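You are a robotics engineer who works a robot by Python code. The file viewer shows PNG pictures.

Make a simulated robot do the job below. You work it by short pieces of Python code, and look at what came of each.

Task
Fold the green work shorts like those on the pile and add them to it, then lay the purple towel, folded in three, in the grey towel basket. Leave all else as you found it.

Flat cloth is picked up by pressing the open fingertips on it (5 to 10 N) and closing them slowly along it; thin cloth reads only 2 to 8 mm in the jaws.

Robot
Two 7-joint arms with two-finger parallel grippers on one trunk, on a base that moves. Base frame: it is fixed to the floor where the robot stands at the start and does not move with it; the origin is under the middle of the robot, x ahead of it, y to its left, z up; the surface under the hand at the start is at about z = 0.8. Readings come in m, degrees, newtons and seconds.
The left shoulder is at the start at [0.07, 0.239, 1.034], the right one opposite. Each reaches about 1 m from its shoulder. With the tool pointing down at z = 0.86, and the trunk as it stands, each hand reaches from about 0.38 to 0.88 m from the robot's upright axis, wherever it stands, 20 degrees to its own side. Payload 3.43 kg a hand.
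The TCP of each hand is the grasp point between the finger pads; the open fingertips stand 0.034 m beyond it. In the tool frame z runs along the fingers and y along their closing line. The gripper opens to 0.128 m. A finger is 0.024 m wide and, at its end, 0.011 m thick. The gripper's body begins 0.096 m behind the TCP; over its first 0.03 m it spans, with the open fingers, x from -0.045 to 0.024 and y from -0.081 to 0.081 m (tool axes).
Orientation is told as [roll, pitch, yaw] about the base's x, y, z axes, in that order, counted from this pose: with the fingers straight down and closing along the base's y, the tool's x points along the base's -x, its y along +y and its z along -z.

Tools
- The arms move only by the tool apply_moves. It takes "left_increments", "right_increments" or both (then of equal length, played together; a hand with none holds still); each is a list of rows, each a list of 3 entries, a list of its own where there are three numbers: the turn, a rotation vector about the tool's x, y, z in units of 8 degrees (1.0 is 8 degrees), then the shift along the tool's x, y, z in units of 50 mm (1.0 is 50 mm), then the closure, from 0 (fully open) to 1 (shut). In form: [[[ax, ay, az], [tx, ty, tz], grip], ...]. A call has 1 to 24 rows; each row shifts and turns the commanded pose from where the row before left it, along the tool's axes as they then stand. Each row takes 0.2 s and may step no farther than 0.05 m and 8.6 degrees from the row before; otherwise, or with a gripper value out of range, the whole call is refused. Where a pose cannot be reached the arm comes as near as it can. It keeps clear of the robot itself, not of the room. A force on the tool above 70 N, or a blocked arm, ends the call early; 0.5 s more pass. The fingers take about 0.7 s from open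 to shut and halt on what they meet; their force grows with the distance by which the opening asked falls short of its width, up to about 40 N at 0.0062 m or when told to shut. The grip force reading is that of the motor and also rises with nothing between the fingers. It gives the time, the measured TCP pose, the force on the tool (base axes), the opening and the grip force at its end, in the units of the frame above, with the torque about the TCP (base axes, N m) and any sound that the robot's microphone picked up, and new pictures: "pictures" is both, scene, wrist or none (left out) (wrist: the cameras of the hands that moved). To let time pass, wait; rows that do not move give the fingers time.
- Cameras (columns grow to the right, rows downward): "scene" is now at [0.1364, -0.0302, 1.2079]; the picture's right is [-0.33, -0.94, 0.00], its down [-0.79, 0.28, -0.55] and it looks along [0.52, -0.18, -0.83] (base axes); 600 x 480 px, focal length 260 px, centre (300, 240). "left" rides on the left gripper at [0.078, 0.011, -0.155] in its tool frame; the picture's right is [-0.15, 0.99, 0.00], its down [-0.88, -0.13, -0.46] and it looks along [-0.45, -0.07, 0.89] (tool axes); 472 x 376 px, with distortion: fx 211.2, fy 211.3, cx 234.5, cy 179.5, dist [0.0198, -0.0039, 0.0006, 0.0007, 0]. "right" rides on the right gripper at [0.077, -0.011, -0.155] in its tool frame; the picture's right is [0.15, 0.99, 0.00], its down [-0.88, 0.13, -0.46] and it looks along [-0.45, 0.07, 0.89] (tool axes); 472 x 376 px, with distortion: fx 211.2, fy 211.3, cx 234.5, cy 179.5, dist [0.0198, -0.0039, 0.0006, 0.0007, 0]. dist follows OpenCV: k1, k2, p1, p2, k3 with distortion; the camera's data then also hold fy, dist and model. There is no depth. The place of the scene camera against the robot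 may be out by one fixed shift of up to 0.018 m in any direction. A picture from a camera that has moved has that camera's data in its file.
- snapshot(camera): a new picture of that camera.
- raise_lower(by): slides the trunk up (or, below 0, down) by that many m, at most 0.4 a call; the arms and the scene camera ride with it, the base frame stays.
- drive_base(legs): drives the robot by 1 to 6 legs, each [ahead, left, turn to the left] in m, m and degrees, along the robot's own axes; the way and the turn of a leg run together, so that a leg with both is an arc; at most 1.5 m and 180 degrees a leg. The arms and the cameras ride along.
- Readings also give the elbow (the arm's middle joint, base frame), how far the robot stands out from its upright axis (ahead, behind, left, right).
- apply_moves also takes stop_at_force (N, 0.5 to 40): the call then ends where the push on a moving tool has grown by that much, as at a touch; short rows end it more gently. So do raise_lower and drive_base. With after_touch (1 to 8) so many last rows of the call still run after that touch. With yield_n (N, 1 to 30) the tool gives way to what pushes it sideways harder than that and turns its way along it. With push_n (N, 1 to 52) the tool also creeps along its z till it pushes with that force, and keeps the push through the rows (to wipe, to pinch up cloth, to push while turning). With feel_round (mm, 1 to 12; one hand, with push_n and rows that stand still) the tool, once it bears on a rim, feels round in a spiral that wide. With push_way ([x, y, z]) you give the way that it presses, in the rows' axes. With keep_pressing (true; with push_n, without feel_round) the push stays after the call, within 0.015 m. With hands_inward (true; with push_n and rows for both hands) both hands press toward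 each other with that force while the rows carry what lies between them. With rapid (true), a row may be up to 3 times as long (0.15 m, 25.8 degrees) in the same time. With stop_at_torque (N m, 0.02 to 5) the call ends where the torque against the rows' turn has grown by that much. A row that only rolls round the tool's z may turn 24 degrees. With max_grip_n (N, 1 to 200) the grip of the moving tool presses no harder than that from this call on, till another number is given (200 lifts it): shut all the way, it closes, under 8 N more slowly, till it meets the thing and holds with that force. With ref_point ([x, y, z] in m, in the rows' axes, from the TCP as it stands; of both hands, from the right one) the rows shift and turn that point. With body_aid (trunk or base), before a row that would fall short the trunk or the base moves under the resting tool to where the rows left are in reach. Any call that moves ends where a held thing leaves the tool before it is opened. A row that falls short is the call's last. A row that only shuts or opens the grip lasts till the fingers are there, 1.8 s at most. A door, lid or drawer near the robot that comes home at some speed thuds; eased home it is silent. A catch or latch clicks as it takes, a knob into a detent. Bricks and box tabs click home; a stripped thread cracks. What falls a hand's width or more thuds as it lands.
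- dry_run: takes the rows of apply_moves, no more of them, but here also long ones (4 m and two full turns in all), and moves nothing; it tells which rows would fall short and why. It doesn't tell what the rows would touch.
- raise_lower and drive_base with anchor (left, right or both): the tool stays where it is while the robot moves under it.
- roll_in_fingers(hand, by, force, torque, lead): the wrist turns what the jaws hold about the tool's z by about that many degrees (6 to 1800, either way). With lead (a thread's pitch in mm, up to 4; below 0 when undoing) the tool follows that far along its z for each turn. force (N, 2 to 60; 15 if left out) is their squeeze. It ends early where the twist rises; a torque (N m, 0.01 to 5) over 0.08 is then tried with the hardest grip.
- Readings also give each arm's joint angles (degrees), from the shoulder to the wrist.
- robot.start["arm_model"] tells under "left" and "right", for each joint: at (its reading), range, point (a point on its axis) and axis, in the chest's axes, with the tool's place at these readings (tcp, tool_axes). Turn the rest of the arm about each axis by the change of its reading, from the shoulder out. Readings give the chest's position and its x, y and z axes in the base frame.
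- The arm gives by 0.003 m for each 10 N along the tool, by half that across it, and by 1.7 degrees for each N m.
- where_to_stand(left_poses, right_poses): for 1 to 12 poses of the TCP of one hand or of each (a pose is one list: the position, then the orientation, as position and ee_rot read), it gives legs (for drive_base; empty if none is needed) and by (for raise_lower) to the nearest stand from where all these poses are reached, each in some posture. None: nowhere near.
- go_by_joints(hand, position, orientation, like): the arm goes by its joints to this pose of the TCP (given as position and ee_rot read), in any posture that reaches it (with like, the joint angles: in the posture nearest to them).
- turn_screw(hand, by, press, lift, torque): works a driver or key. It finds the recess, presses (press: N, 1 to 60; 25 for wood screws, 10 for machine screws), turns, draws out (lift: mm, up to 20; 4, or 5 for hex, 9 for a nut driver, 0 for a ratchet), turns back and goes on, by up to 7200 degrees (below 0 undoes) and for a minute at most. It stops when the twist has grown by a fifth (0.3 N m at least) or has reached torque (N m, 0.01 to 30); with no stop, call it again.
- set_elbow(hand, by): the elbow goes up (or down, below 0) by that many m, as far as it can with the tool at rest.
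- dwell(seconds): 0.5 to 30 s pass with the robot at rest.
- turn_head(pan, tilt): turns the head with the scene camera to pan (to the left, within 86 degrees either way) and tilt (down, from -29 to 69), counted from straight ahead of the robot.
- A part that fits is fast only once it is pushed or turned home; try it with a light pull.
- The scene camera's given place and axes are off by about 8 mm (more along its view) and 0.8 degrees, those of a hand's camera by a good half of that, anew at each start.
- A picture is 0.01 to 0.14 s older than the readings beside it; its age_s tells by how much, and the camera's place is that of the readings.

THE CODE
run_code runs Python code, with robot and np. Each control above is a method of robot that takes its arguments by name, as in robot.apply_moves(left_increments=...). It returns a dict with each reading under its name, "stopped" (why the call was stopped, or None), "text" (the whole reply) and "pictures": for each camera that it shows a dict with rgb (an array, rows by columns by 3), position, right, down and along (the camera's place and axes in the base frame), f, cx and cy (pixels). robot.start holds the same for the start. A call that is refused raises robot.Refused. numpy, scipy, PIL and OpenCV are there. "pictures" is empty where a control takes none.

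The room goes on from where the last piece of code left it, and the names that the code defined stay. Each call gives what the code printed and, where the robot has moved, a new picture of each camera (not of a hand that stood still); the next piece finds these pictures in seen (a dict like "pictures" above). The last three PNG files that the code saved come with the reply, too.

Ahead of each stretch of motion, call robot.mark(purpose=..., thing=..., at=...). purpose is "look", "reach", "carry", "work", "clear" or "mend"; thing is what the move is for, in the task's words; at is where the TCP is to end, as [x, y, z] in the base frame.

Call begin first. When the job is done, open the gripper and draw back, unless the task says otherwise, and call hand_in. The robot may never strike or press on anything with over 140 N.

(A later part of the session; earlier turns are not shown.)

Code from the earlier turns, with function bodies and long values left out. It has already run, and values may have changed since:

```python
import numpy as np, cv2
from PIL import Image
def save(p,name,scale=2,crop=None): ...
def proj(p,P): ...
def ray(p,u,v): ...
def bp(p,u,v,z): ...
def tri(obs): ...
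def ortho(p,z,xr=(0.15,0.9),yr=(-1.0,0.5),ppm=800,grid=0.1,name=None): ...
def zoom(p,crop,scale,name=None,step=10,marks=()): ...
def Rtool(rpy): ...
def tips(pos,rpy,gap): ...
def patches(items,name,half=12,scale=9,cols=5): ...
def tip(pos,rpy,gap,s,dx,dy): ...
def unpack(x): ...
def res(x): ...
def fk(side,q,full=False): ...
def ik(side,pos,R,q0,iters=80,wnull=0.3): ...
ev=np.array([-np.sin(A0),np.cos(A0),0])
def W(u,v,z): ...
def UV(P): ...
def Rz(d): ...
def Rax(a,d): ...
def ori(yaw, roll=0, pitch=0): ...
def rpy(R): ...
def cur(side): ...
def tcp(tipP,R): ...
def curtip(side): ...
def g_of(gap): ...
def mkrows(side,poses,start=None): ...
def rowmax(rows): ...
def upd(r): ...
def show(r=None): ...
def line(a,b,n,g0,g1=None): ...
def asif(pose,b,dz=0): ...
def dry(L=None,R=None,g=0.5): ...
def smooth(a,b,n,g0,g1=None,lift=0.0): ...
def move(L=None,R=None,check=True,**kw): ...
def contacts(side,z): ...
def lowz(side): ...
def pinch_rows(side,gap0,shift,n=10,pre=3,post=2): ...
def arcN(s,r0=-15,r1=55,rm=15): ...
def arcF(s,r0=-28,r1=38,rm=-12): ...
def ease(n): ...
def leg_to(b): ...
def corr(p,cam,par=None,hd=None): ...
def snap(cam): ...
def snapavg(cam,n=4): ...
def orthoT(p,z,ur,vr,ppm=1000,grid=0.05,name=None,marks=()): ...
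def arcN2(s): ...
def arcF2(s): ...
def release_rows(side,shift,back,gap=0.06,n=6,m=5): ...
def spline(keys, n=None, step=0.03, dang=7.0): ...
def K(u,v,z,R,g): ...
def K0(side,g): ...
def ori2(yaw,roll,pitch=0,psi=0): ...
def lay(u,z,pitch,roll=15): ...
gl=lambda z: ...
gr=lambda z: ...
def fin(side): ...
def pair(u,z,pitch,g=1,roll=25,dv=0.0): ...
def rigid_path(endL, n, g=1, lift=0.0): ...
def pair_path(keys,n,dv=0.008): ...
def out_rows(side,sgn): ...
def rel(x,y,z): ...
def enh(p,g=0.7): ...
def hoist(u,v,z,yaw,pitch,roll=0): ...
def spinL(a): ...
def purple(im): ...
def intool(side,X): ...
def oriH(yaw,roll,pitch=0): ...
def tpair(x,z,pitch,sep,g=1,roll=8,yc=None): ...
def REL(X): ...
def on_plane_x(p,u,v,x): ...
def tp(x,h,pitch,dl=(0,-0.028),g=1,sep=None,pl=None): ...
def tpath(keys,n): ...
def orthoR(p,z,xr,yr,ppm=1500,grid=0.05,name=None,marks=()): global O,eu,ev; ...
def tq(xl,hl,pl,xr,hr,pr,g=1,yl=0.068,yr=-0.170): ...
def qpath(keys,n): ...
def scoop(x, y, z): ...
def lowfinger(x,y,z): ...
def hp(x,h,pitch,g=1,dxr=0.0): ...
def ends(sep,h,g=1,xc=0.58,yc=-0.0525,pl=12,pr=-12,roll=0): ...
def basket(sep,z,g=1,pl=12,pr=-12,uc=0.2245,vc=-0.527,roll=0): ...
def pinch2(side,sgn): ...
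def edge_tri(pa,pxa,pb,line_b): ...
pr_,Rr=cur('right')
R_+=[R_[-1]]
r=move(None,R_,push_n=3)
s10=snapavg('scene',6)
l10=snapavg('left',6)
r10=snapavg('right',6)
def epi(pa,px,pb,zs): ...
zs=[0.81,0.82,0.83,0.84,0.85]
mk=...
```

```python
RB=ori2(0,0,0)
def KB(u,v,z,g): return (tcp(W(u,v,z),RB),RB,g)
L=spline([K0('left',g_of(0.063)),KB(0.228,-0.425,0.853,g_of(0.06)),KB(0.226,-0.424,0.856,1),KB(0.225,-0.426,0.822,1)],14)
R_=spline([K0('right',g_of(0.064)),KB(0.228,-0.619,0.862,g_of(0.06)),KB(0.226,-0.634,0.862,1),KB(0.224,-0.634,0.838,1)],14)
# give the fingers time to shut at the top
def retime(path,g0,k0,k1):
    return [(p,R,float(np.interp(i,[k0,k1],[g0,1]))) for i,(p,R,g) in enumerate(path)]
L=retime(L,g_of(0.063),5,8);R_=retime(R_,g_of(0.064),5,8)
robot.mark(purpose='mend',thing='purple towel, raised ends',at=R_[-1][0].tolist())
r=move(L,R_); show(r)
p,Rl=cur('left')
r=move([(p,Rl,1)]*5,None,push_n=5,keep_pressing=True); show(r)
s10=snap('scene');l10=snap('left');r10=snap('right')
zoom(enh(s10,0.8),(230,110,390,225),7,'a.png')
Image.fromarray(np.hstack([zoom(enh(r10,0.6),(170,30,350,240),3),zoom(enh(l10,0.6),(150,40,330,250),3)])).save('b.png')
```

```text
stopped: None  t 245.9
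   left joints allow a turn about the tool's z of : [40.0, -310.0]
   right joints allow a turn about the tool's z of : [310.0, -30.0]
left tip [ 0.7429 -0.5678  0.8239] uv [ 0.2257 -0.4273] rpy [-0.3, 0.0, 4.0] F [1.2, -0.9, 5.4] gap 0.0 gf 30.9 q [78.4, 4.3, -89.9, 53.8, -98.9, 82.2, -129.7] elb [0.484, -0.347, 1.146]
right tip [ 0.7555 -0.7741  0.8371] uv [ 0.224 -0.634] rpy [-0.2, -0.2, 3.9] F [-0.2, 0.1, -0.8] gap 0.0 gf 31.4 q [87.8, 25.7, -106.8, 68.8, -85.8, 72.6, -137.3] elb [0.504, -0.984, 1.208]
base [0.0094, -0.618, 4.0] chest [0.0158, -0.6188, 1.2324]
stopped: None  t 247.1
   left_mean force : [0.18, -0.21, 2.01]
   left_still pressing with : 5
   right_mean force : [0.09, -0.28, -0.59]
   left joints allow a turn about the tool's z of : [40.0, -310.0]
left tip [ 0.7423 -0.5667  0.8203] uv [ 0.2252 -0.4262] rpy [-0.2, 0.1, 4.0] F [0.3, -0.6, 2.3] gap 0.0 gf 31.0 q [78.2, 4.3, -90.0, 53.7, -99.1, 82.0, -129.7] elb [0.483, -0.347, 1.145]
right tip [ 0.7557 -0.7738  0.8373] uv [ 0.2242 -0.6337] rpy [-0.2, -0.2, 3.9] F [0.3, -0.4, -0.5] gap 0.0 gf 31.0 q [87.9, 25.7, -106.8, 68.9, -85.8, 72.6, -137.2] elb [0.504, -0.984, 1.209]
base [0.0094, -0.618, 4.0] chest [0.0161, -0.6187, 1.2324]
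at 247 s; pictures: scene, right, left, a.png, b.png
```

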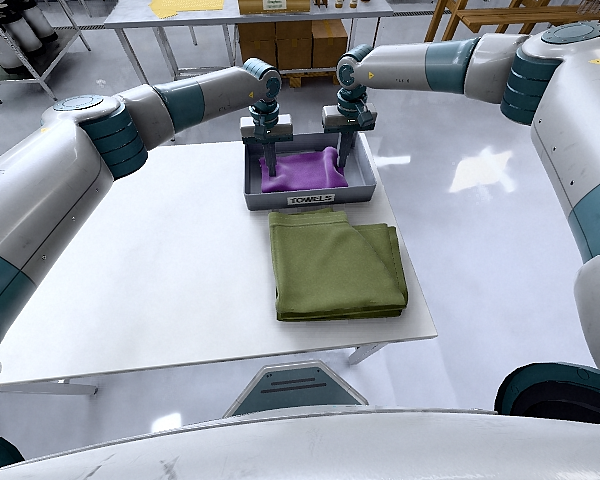

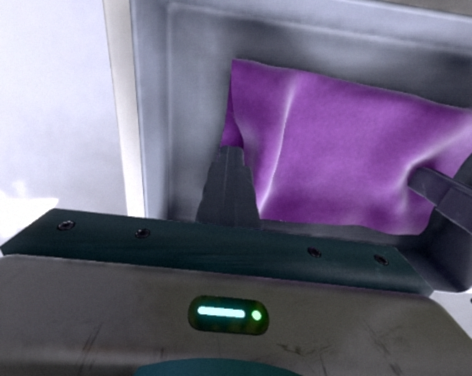

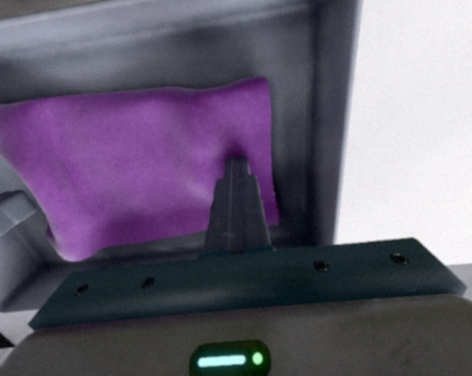

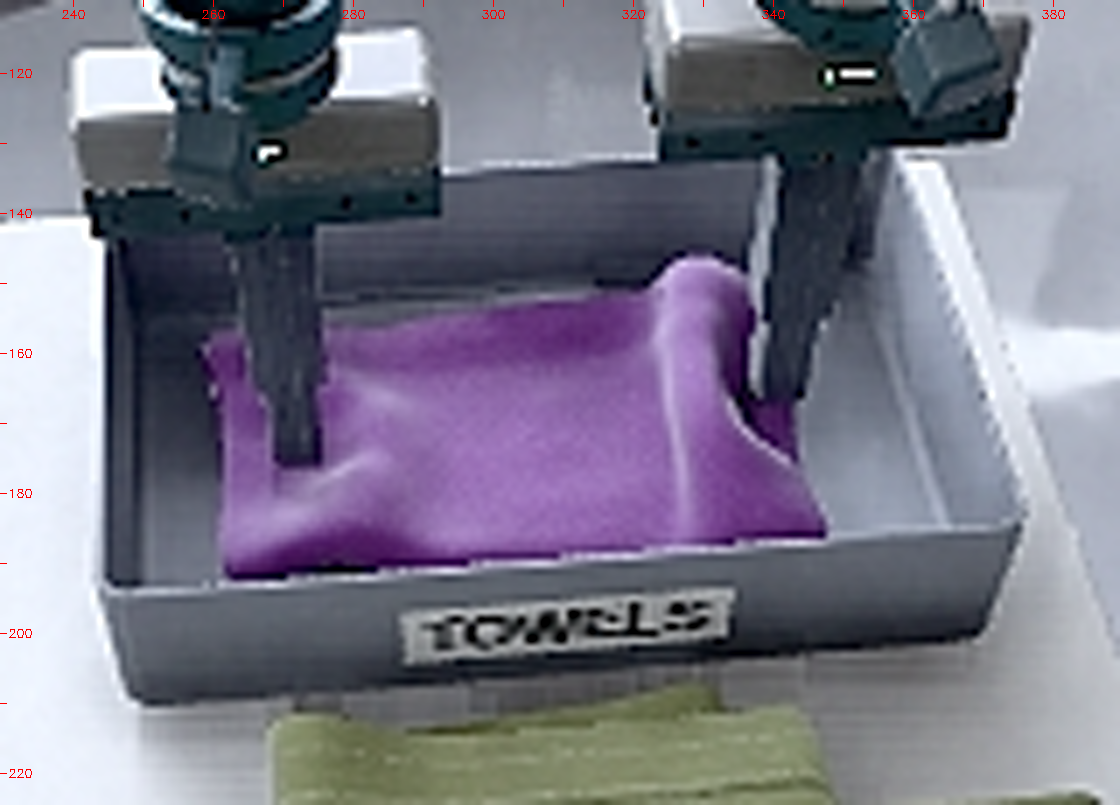

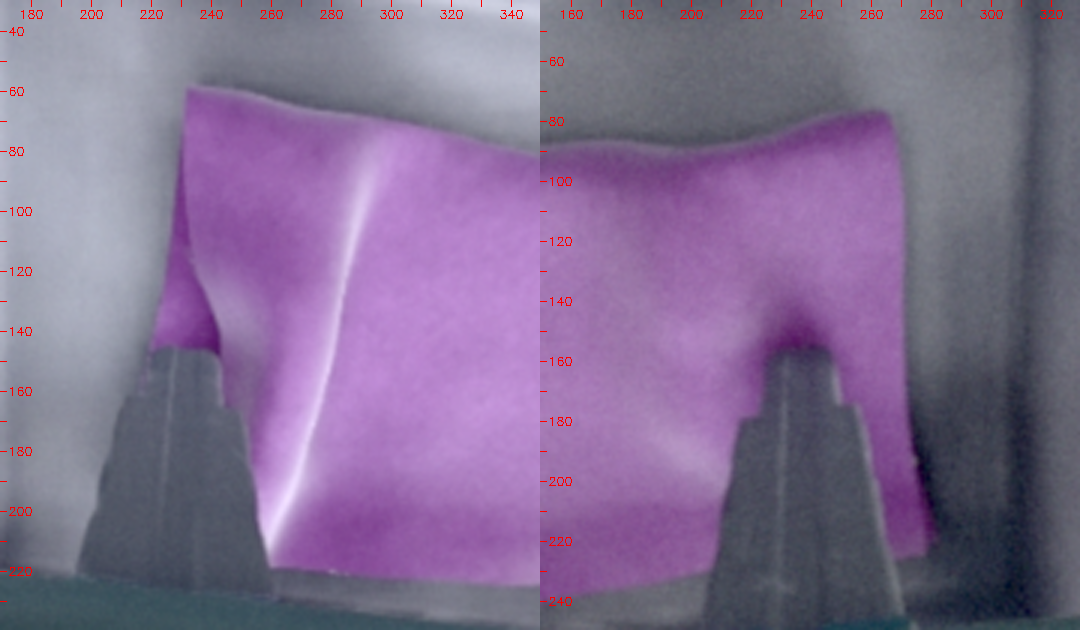

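```python
R_=spline([K0('right',1),KB(0.223,-0.615,0.833,1),KB(0.223,-0.598,0.826,1)],7)
r=move(None,R_); show(r)
s10=snap('scene');r10=snap('right')
Image.fromarray(np.hstack([zoom(enh(r10,0.6),(170,30,350,240),3),zoom(enh(s10,0.7),(290,130,370,200),9)])).save('b.png')
```

```text
stopped: None  t 249.0
   left_still pressing with : 5
   right joints allow a turn about the tool's z of : [310.0, -30.0]
left tip [ 0.7424 -0.5666  0.8178] uv [ 0.2253 -0.4261] rpy [-0.2, 0.0, 4.0] F [0.5, -0.1, 4.1] gap 0.0 gf 30.6 q [78.0, 4.3, -90.1, 53.5, -99.2, 81.7, -129.8] elb [0.483, -0.348, 1.143]
right tip [ 0.7517 -0.7387  0.8265] uv [ 0.2226 -0.5984] rpy [-0.3, -0.2, 3.9] F [-0.3, -1.5, 1.3] gap 0.0 gf 31.5 q [86.8, 22.2, -106.7, 67.8, -86.5, 72.2, -134.6] elb [0.51, -0.959, 1.201]
base [0.0094, -0.618, 4.0] chest [0.0158, -0.6186, 1.2324]
at 249 s; pictures: scene, right, b.png
```

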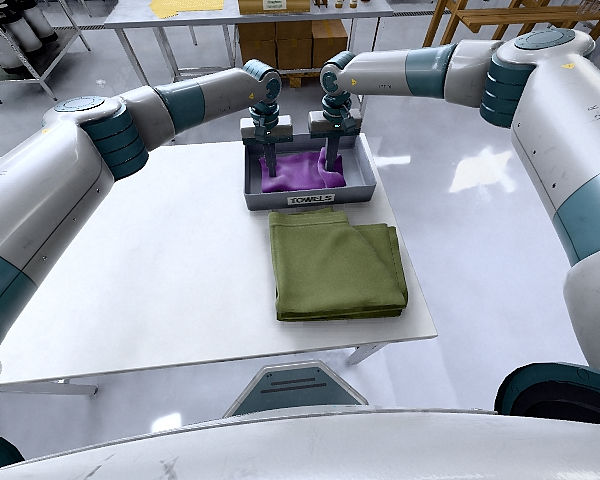

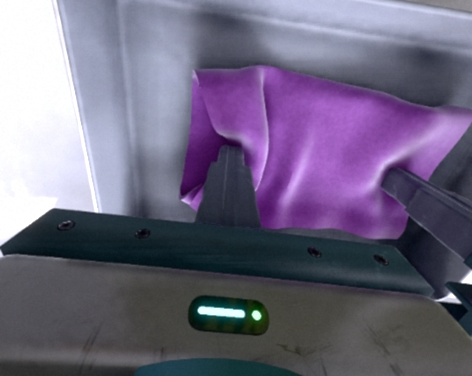

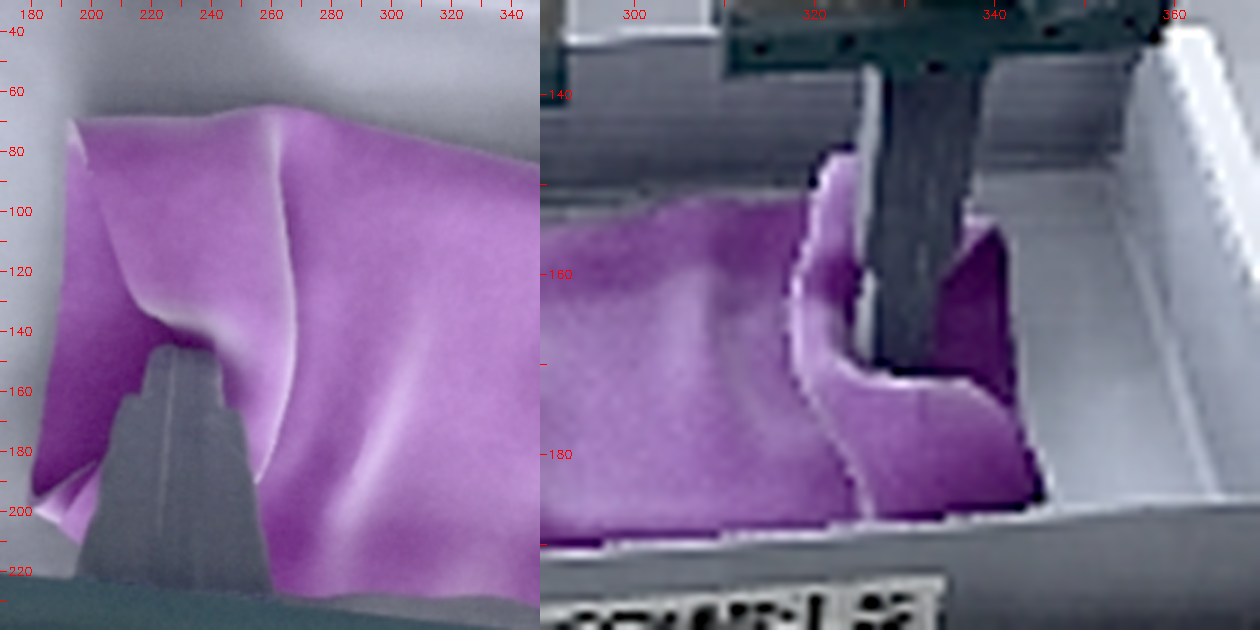

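```python
r=move(None,spline([K0('right',1),KB(0.223,-0.594,0.8195,1)],3)); show(r)
p,Rr=cur('right')
R_=[(p,Rr,1)]*3+[(p-ev*0.05*e,Rr,1) for e in ease(10)]
robot.mark(purpose='mend',thing='purple towel, raised right end',at=R_[-1][0].tolist())
r=move(None,R_,push_n=3); show(r)
s10=snap('scene');r10=snap('right')
Image.fromarray(np.hstack([zoom(enh(r10,0.6),(170,30,350,240),3),zoom(enh(s10,0.7),(290,130,370,200),9)])).save('b.png')
```

```text
stopped: None  t 250.1
   left_still pressing with : 5
   right joints allow a turn about the tool's z of : [310.0, -30.0]
left tip [ 0.7425 -0.5666  0.8174] uv [ 0.2254 -0.4261] rpy [-0.2, 0.0, 4.1] F [-0.4, 0.6, 4.4] gap 0.0 gf 31.3 q [77.9, 4.1, -90.1, 53.1, -99.1, 81.7, -130.0] elb [0.483, -0.349, 1.143]
right tip [ 0.7515 -0.7344  0.821 ] uv [ 0.2227 -0.5941] rpy [0.4, 0.3, 3.9] F [-0.4, -2.8, 4.3] gap 0.0 gf 31.3 q [86.0, 21.6, -106.3, 66.4, -85.9, 72.0, -135.5] elb [0.511, -0.954, 1.195]
base [0.0094, -0.618, 4.0] chest [0.0151, -0.6186, 1.2324]
stopped: None  t 253.2
   left_still pressing with : 5
   right joints allow a turn about the tool's z of : [310.0, -30.0]
left tip [ 0.7427 -0.5667  0.8173] uv [ 0.2256 -0.4262] rpy [-0.1, 0.1, 4.1] F [-0.6, 0.4, 4.8] gap 0.0 gf 31.6 q [77.9, 4.1, -90.1, 53.1, -99.1, 81.8, -130.0] elb [0.483, -0.349, 1.143]
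right tip [ 0.7547 -0.7838  0.8122] uv [ 0.2225 -0.6436] rpy [0.4, 0.3, 3.9] F [-0.4, 0.2, -0.4] gap 0.0 gf 31.4 q [85.4, 26.2, -106.3, 67.1, -86.4, 71.3, -139.2] elb [0.501, -0.987, 1.191]
base [0.0094, -0.618, 4.0] chest [0.0157, -0.6187, 1.2324]
at 253 s; pictures: scene, right, b.png
```

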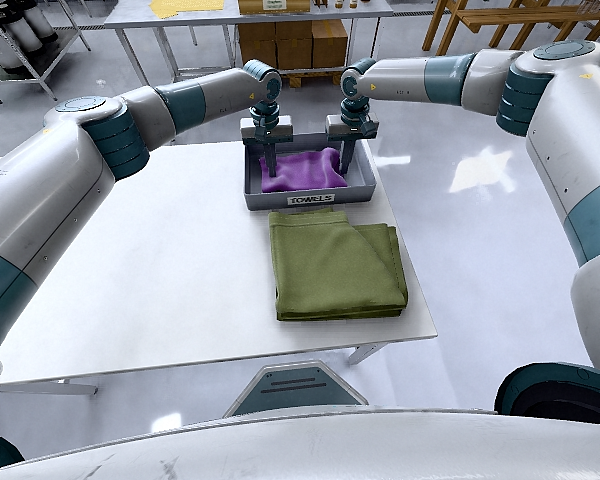

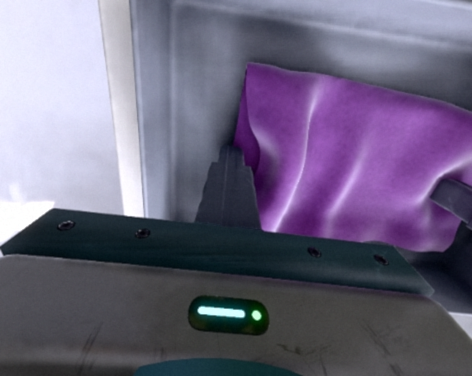

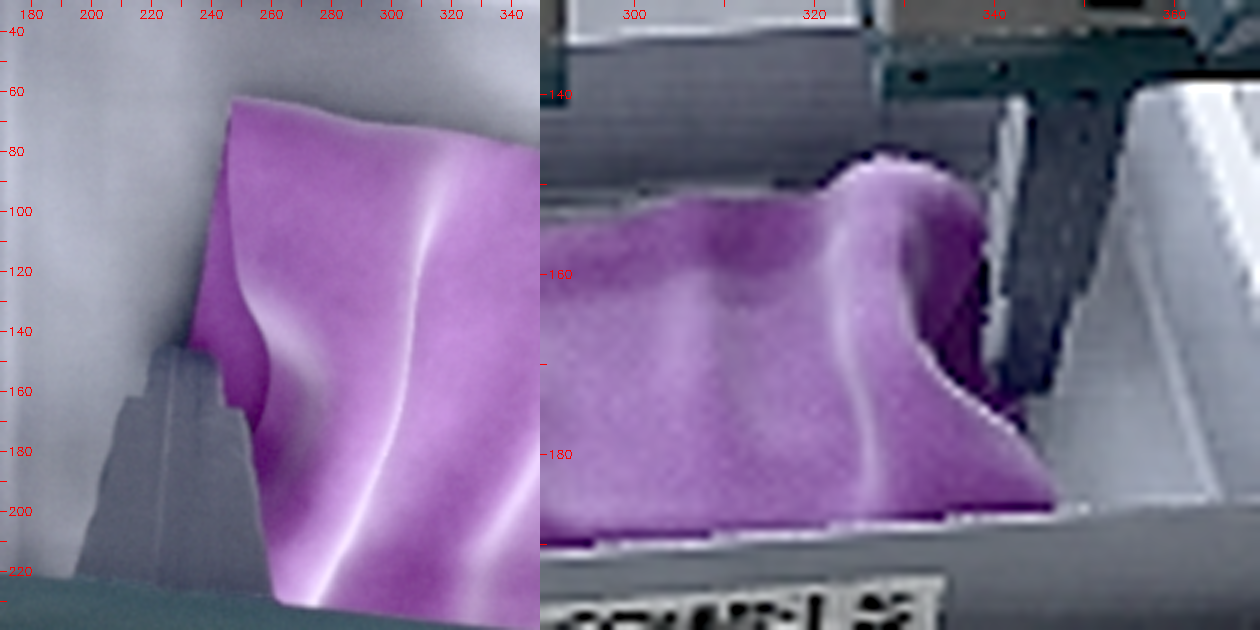

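```python
ps=snapavg('scene',4); pr=snapavg('right',4); pl=snapavg('left',4)
zoom(ps,(230,110,390,225),6,'s.png')
zoom(enh(pr,0.7) if False else pr,(0,0,472,376),2,'r.png')
zoom(pl,(0,0,472,376),2,'l.png')
print(curtip('left'),curtip('right'))
```

```text
(array([ 0.7427, -0.5667,  0.8173]), array([[-0.9974, -0.0715, -0.0016],
       [-0.0715,  0.9974, -0.0019],
       [ 0.0017, -0.0017, -1.    ]])) (array([ 0.7547, -0.7838,  0.8122]), array([[-0.9977, -0.068 , -0.0057],
       [-0.068 ,  0.9977,  0.0066],
       [ 0.0052,  0.007 , -1.    ]]))
at 253 s; pictures: s.png, r.png, l.png
```

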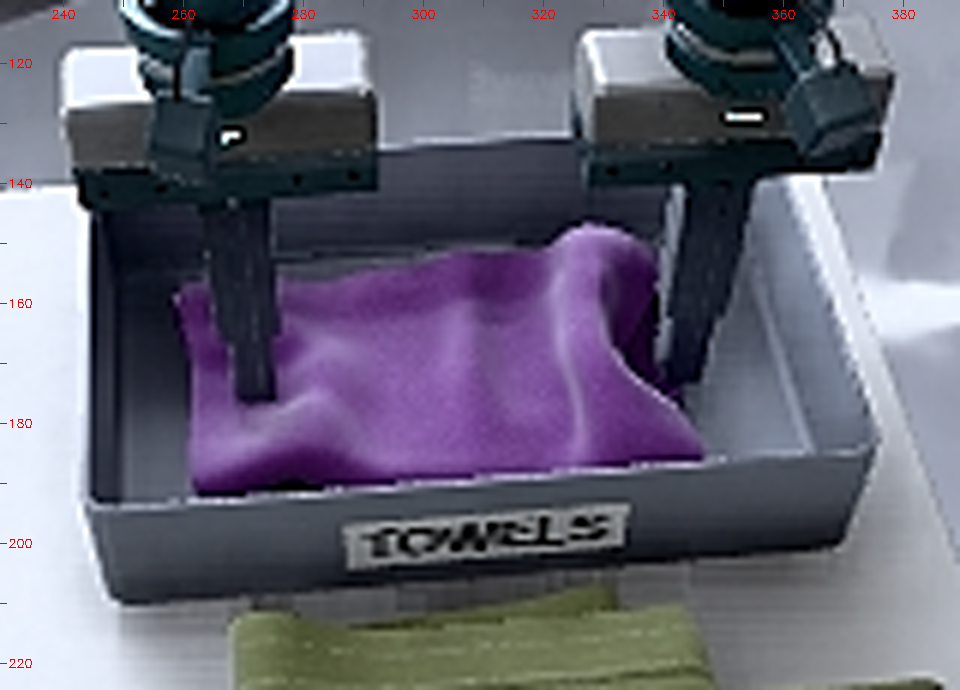

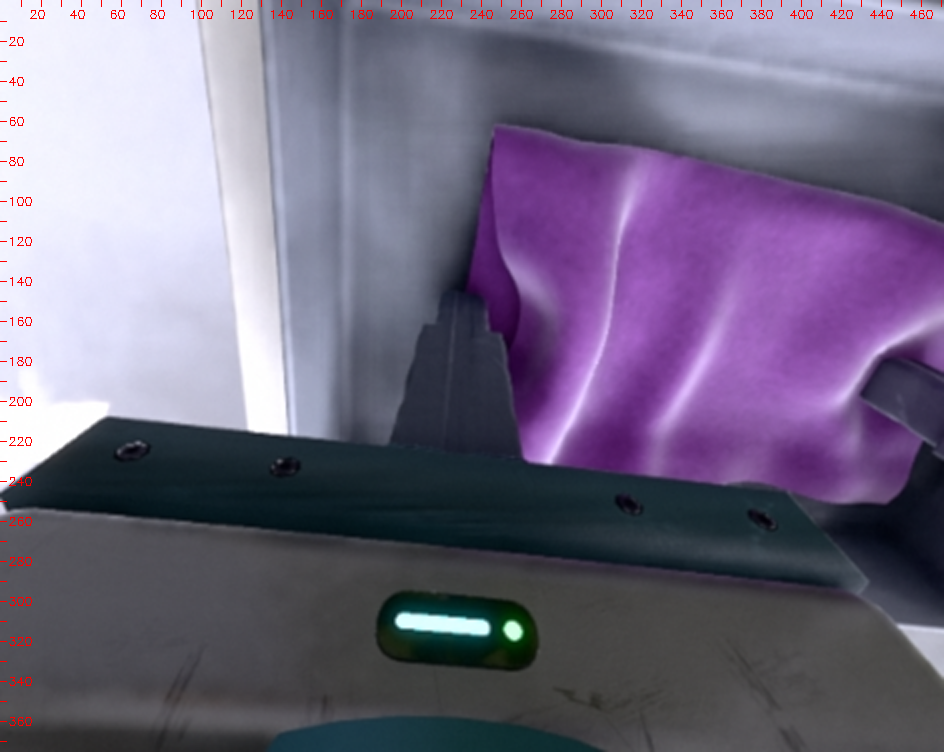

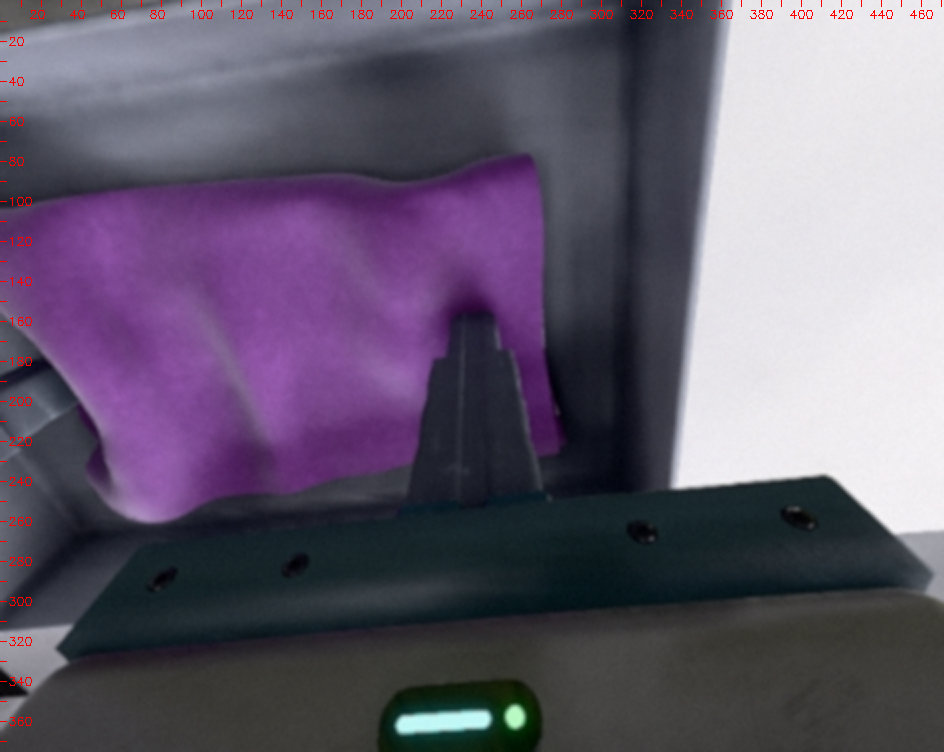

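```python
ps=snapavg('scene',8); pr=snapavg('right',8); pl=snapavg('left',8)
zoom(enh(pr,0.55),(210,50,340,240),5,'r.png',step=5)
zoom(enh(ps,0.55),(305,138,360,195),16,'s.png',step=5)
zoom(enh(pl,0.55),(0,90,150,275),5,'l.png')
for px in[(248,63),(247,100),(250,125),(258,148),(259,165),(256,185),(234,145)]:
    print(px,[np.round(UV(bp(pr,px[0],px[1],z)),3).tolist() for z in(0.81,0.82,0.83)])
```

```text
(248, 63) [[0.141, -0.64, 0.81], [0.141, -0.64, 0.82], [0.142, -0.641, 0.83]]
(247, 100) [[0.169, -0.636, 0.81], [0.168, -0.637, 0.82], [0.167, -0.638, 0.83]]
(250, 125) [[0.189, -0.63, 0.81], [0.187, -0.631, 0.82], [0.185, -0.632, 0.83]]
(258, 148) [[0.21, -0.618, 0.81], [0.207, -0.62, 0.82], [0.203, -0.622, 0.83]]
(259, 165) [[0.227, -0.614, 0.81], [0.223, -0.616, 0.82], [0.219, -0.618, 0.83]]
(256, 185) [[0.25, -0.613, 0.81], [0.244, -0.615, 0.82], [0.239, -0.617, 0.83]]
(234, 145) [[0.21, -0.641, 0.81], [0.207, -0.642, 0.82], [0.204, -0.642, 0.83]]
at 253 s; pictures: r.png, s.png, l.png
```

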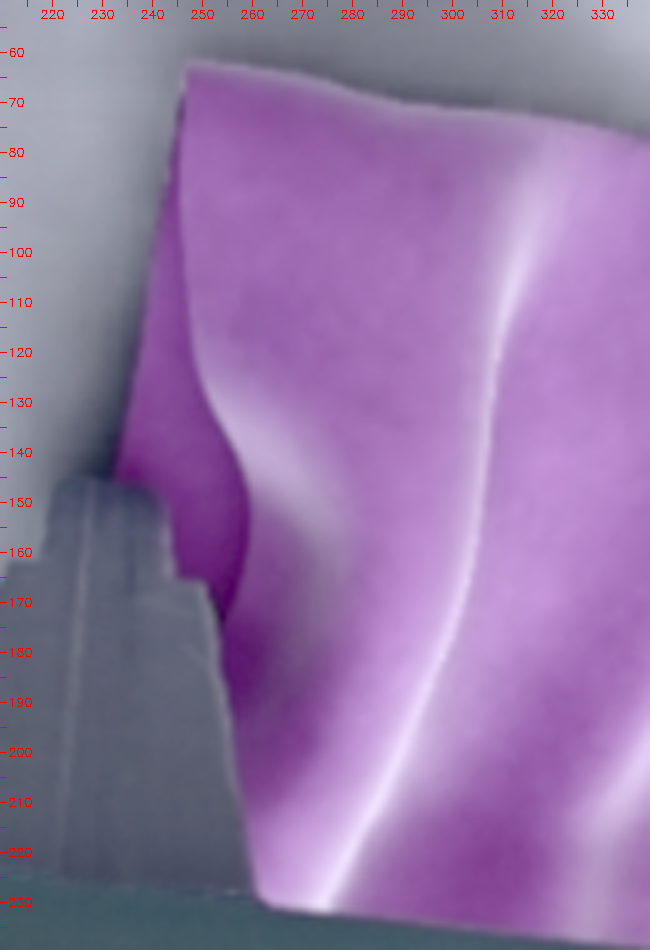

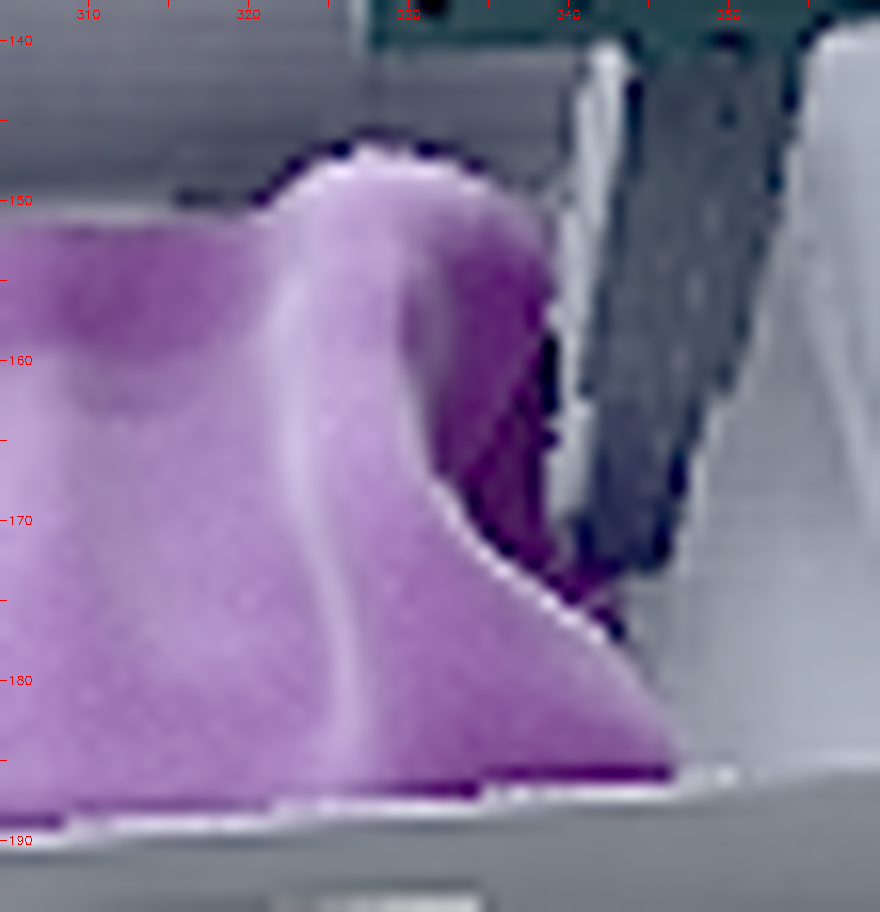

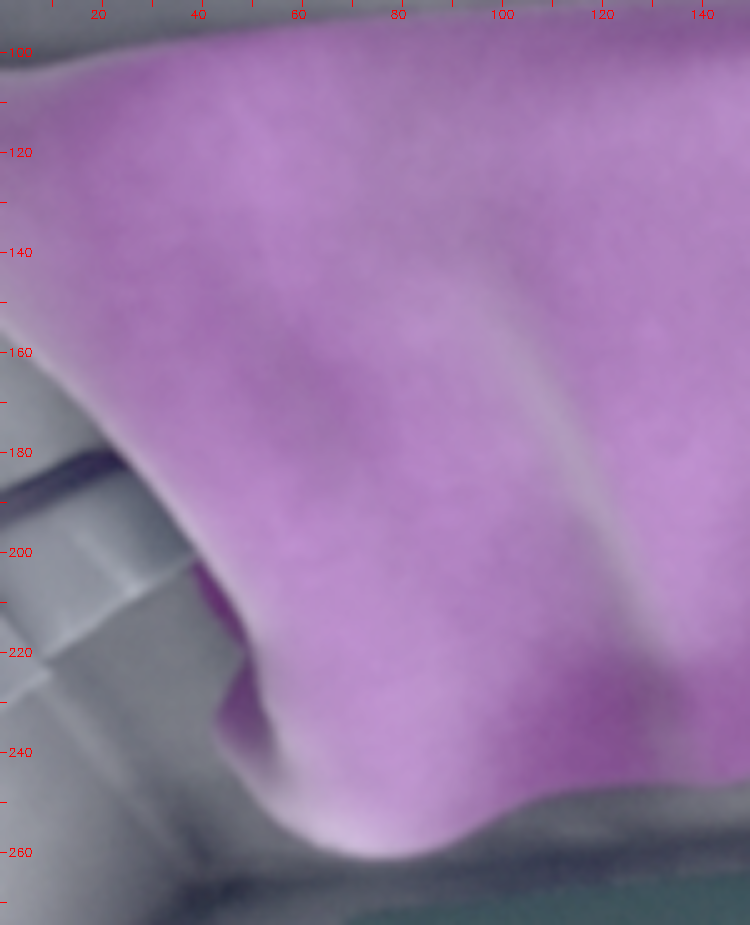

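```python
R_=spline([K0('right',1),KB(0.225,-0.638,0.829,1),KB(0.230,-0.616,0.829,1),KB(0.231,-0.612,0.819,1)],9)
robot.mark(purpose='mend',thing='purple towel, raised right end',at=R_[-1][0].tolist())
r=move(None,R_); show(r)
s10=snap('scene');r10=snap('right')
Image.fromarray(np.hstack([zoom(enh(r10,0.6),(170,30,350,240),3),zoom(enh(s10,0.7),(290,130,370,200),9)])).save('b.png')
```

```text
stopped: None  t 255.4
   left_still pressing with : 5
   right joints allow a turn about the tool's z of : [310.0, -30.0]
left tip [ 0.7427 -0.5667  0.8173] uv [ 0.2256 -0.4262] rpy [-0.2, 0.1, 4.1] F [-0.1, 0.4, 4.9] gap 0.0 gf 30.9 q [77.9, 4.1, -90.1, 53.1, -99.1, 81.8, -130.0] elb [0.483, -0.349, 1.143]
right tip [ 0.7617 -0.7518  0.82  ] uv [ 0.2316 -0.6121] rpy [-0.1, -0.1, 3.9] F [-0.2, -1.1, 1.4] gap 0.0 gf 31.3 q [85.7, 22.4, -105.8, 64.8, -86.5, 72.4, -137.7] elb [0.509, -0.96, 1.193]
base [0.0094, -0.618, 4.0] chest [0.0157, -0.6185, 1.2324]
at 255 s; pictures: scene, right, b.png
```

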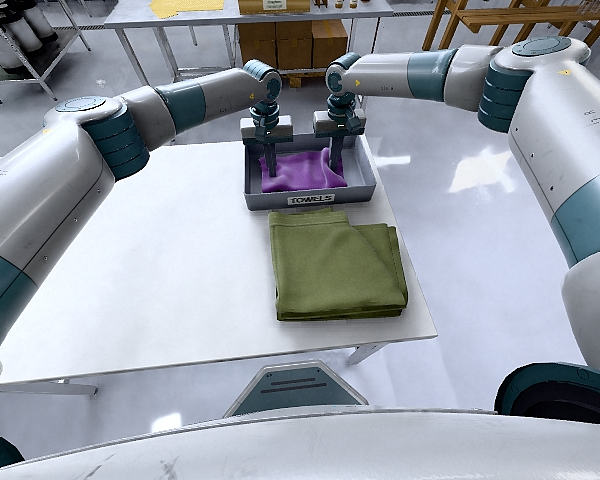

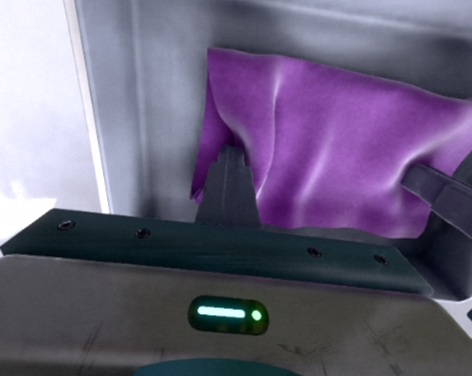

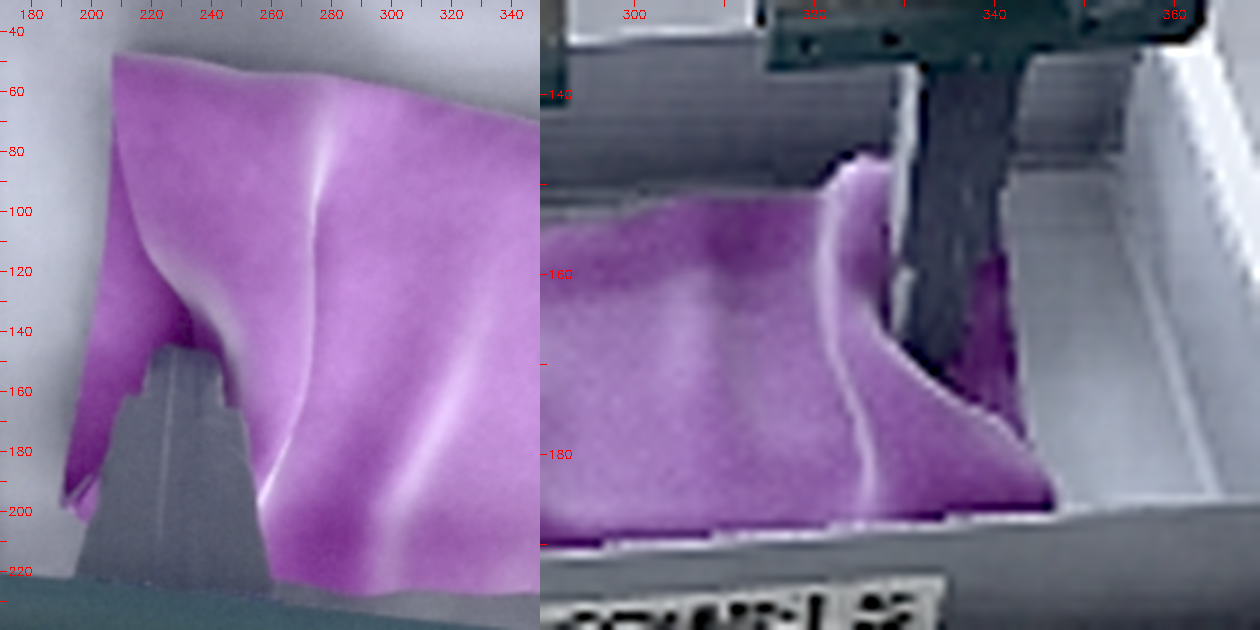

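```python
ps=snapavg('scene',8); pr=snapavg('right',8); pl=snapavg('left',8)
zoom(enh(pr,0.5),(180,80,290,220),7,'r.png',step=5)
zoom(enh(ps,0.55),(305,138,360,195),16,'s.png',step=5)
zoom(enh(pl,0.55),(0,90,150,275),5,'l.png')
for px in[(207,48),(212,95),(220,115),(232,130),(240,142),(245,155),(191,198),(199,140)]:
    print(px,[np.round(UV(bp(pr,px[0],px[1],z)),3).tolist() for z in(0.81,0.82,0.83)])
```

```text
(207, 48) [[0.144, -0.643, 0.81], [0.145, -0.642, 0.82], [0.146, -0.64, 0.83]]
(212, 95) [[0.179, -0.636, 0.81], [0.178, -0.635, 0.82], [0.177, -0.634, 0.83]]
(220, 115) [[0.195, -0.627, 0.81], [0.193, -0.626, 0.82], [0.191, -0.626, 0.83]]
(232, 130) [[0.207, -0.614, 0.81], [0.205, -0.614, 0.82], [0.202, -0.614, 0.83]]
(240, 142) [[0.218, -0.604, 0.81], [0.215, -0.605, 0.82], [0.212, -0.606, 0.83]]
(245, 155) [[0.23, -0.597, 0.81], [0.227, -0.598, 0.82], [0.223, -0.599, 0.83]]
(191, 198) [[0.289, -0.649, 0.81], [0.283, -0.647, 0.82], [0.276, -0.646, 0.83]]
(199, 140) [[0.221, -0.644, 0.81], [0.218, -0.643, 0.82], [0.215, -0.642, 0.83]]
at 255 s; pictures: r.png, s.png, l.png
```

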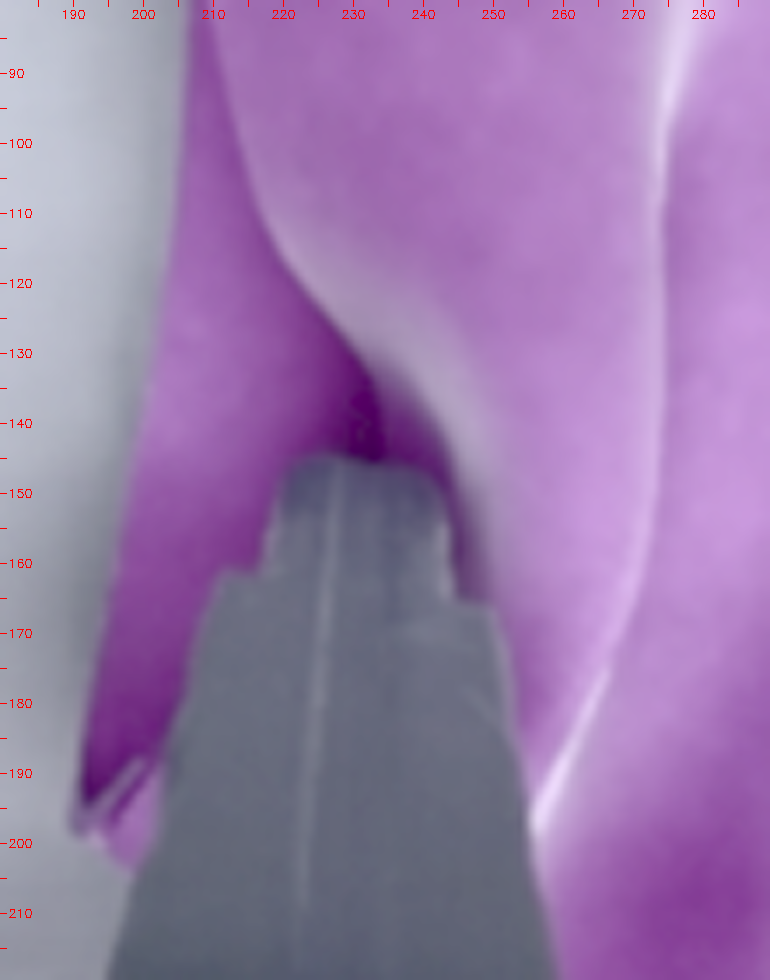

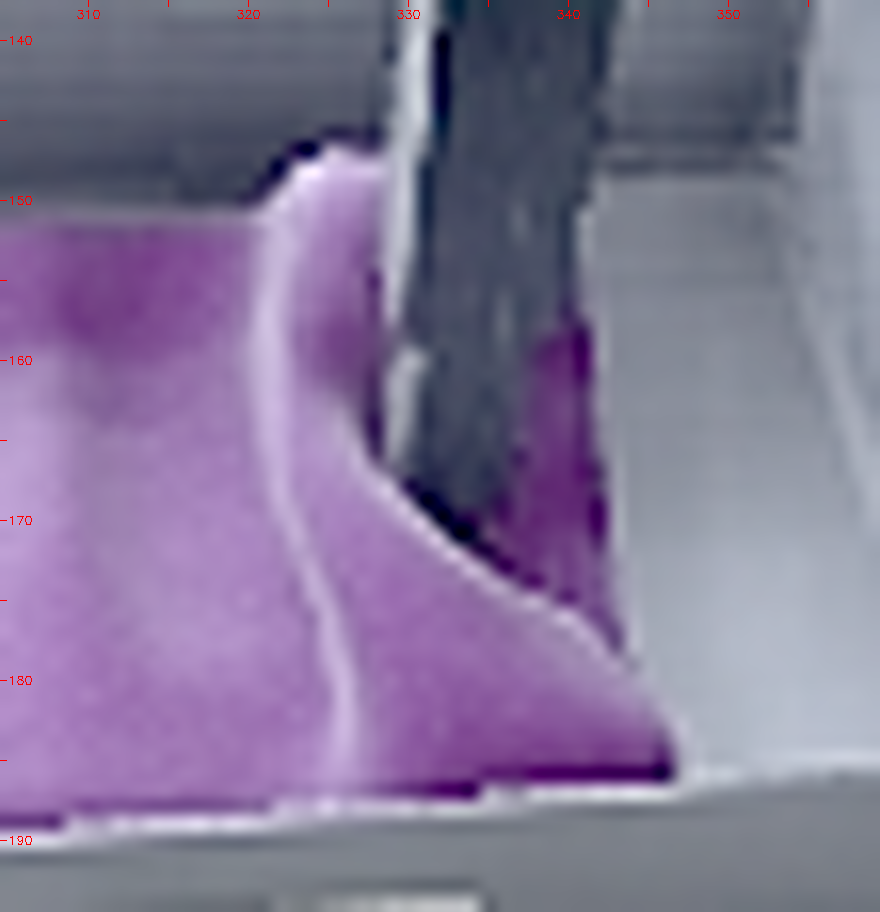

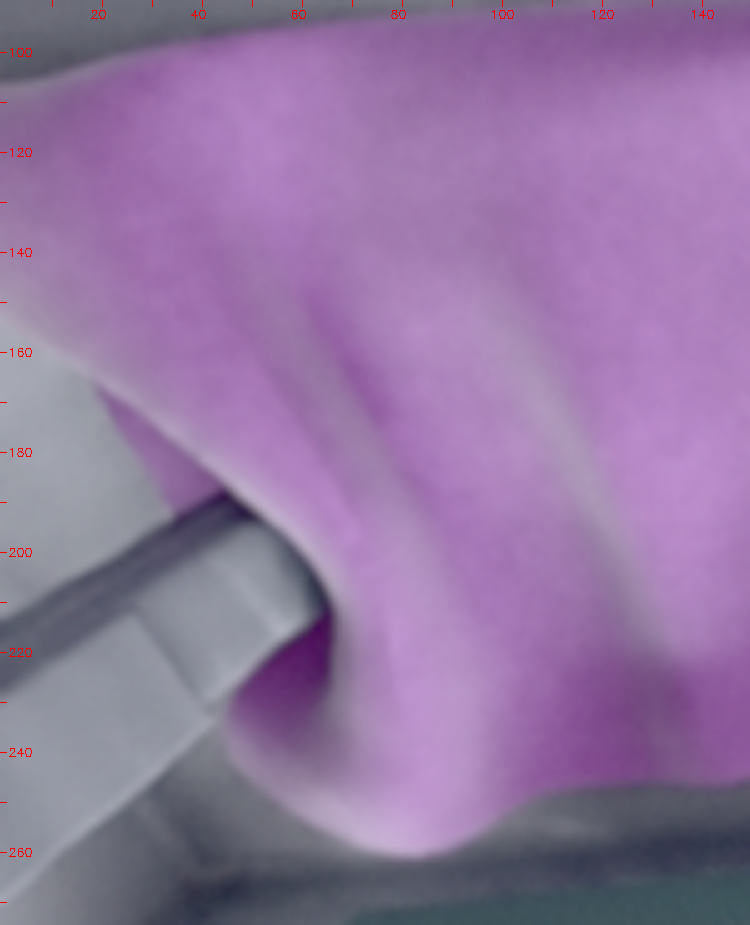

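```python
p,Rr=cur('right')
R_=[(p,Rr,1)]*4+[(p-ev*0.034*e,Rr,1) for e in ease(9)]
robot.mark(purpose='mend',thing='purple towel, raised right end',at=R_[-1][0].tolist())
r=move(None,R_,push_n=6); show(r)
s10=snap('scene');r10=snap('right')
Image.fromarray(np.hstack([zoom(enh(r10,0.6),(170,30,350,240),3),zoom(enh(s10,0.7),(290,130,370,200),9)])).save('b.png')
```

```text
stopped: None  t 258.7
   left_still pressing with : 5
   right joints allow a turn about the tool's z of : [310.0, -30.0]
left tip [ 0.7424 -0.567   0.8172] uv [ 0.2253 -0.4264] rpy [-0.3, 0.0, 4.1] F [0.5, -1.0, 4.2] gap 0.0 gf 30.8 q [77.9, 4.1, -90.1, 53.1, -99.1, 81.6, -130.0] elb [0.483, -0.349, 1.143]
right tip [ 0.7639 -0.7842  0.8101] uv [ 0.2316 -0.6446] rpy [0.2, -0.3, 3.9] F [-0.6, 2.9, 6.1] gap 0.0 gf 31.1 q [84.7, 25.4, -105.6, 64.8, -86.9, 71.3, -140.6] elb [0.503, -0.981, 1.187]
base [0.0094, -0.618, 4.0] chest [0.015, -0.6182, 1.2324]
at 259 s; pictures: scene, right, b.png
```

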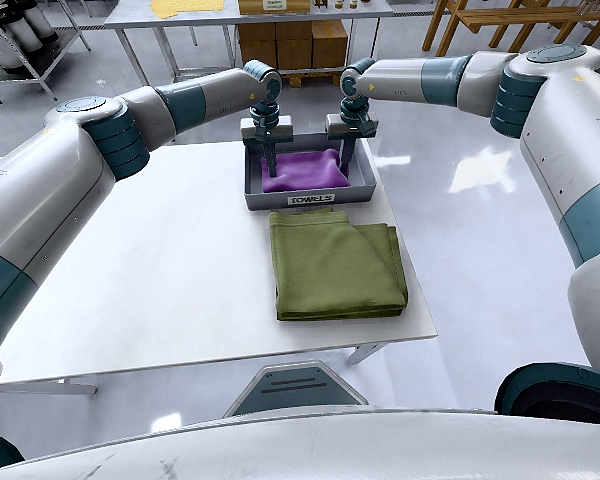

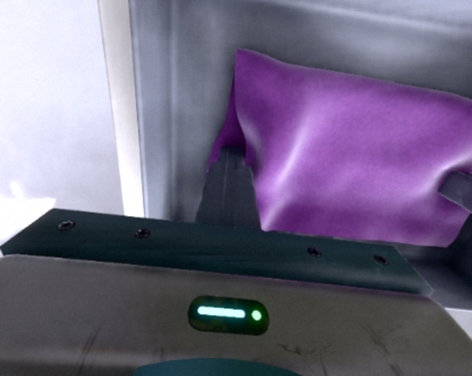

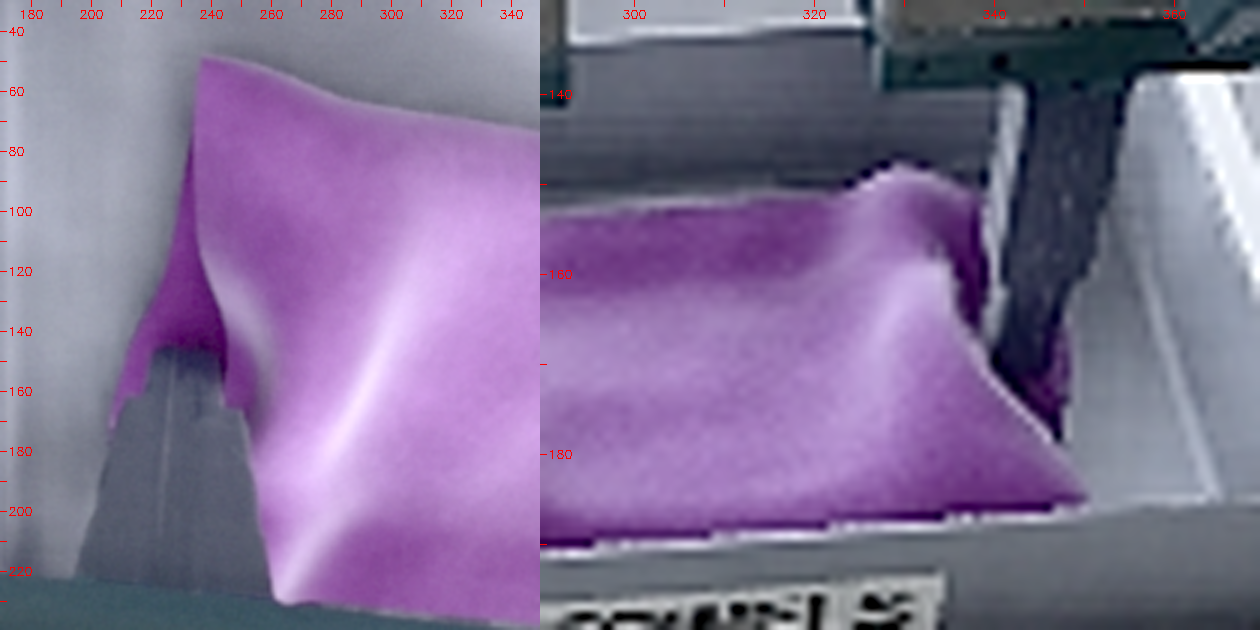

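```python
ps=snapavg('scene',8); pr=snapavg('right',8); pl=snapavg('left',8)
zoom(enh(pr,0.5),(190,40,330,240),5,'r.png',step=5)
zoom(enh(ps,0.6),(250,135,365,200),9,'s.png',step=5)
zoom(enh(pl,0.55),(0,60,300,275),3,'l.png')
for px in[(237,49),(235,100),(240,125),(245,145),(244,158),(207,172),(221,128)]:
    print(px,[np.round(UV(bp(pr,px[0],px[1],z)),3).tolist() for z in(0.81,0.82,0.83)])
```

```text
(237, 49) [[0.142, -0.651, 0.81], [0.143, -0.651, 0.82], [0.144, -0.651, 0.83]]
(235, 100) [[0.179, -0.647, 0.81], [0.178, -0.648, 0.82], [0.176, -0.648, 0.83]]
(240, 125) [[0.199, -0.64, 0.81], [0.197, -0.641, 0.82], [0.195, -0.641, 0.83]]
(245, 145) [[0.217, -0.632, 0.81], [0.214, -0.633, 0.82], [0.211, -0.635, 0.83]]
(244, 158) [[0.23, -0.631, 0.81], [0.226, -0.632, 0.82], [0.222, -0.633, 0.83]]
(207, 172) [[0.25, -0.665, 0.81], [0.245, -0.665, 0.82], [0.24, -0.664, 0.83]]
(221, 128) [[0.204, -0.657, 0.81], [0.202, -0.656, 0.82], [0.199, -0.656, 0.83]]
at 259 s; pictures: r.png, s.png, l.png
```

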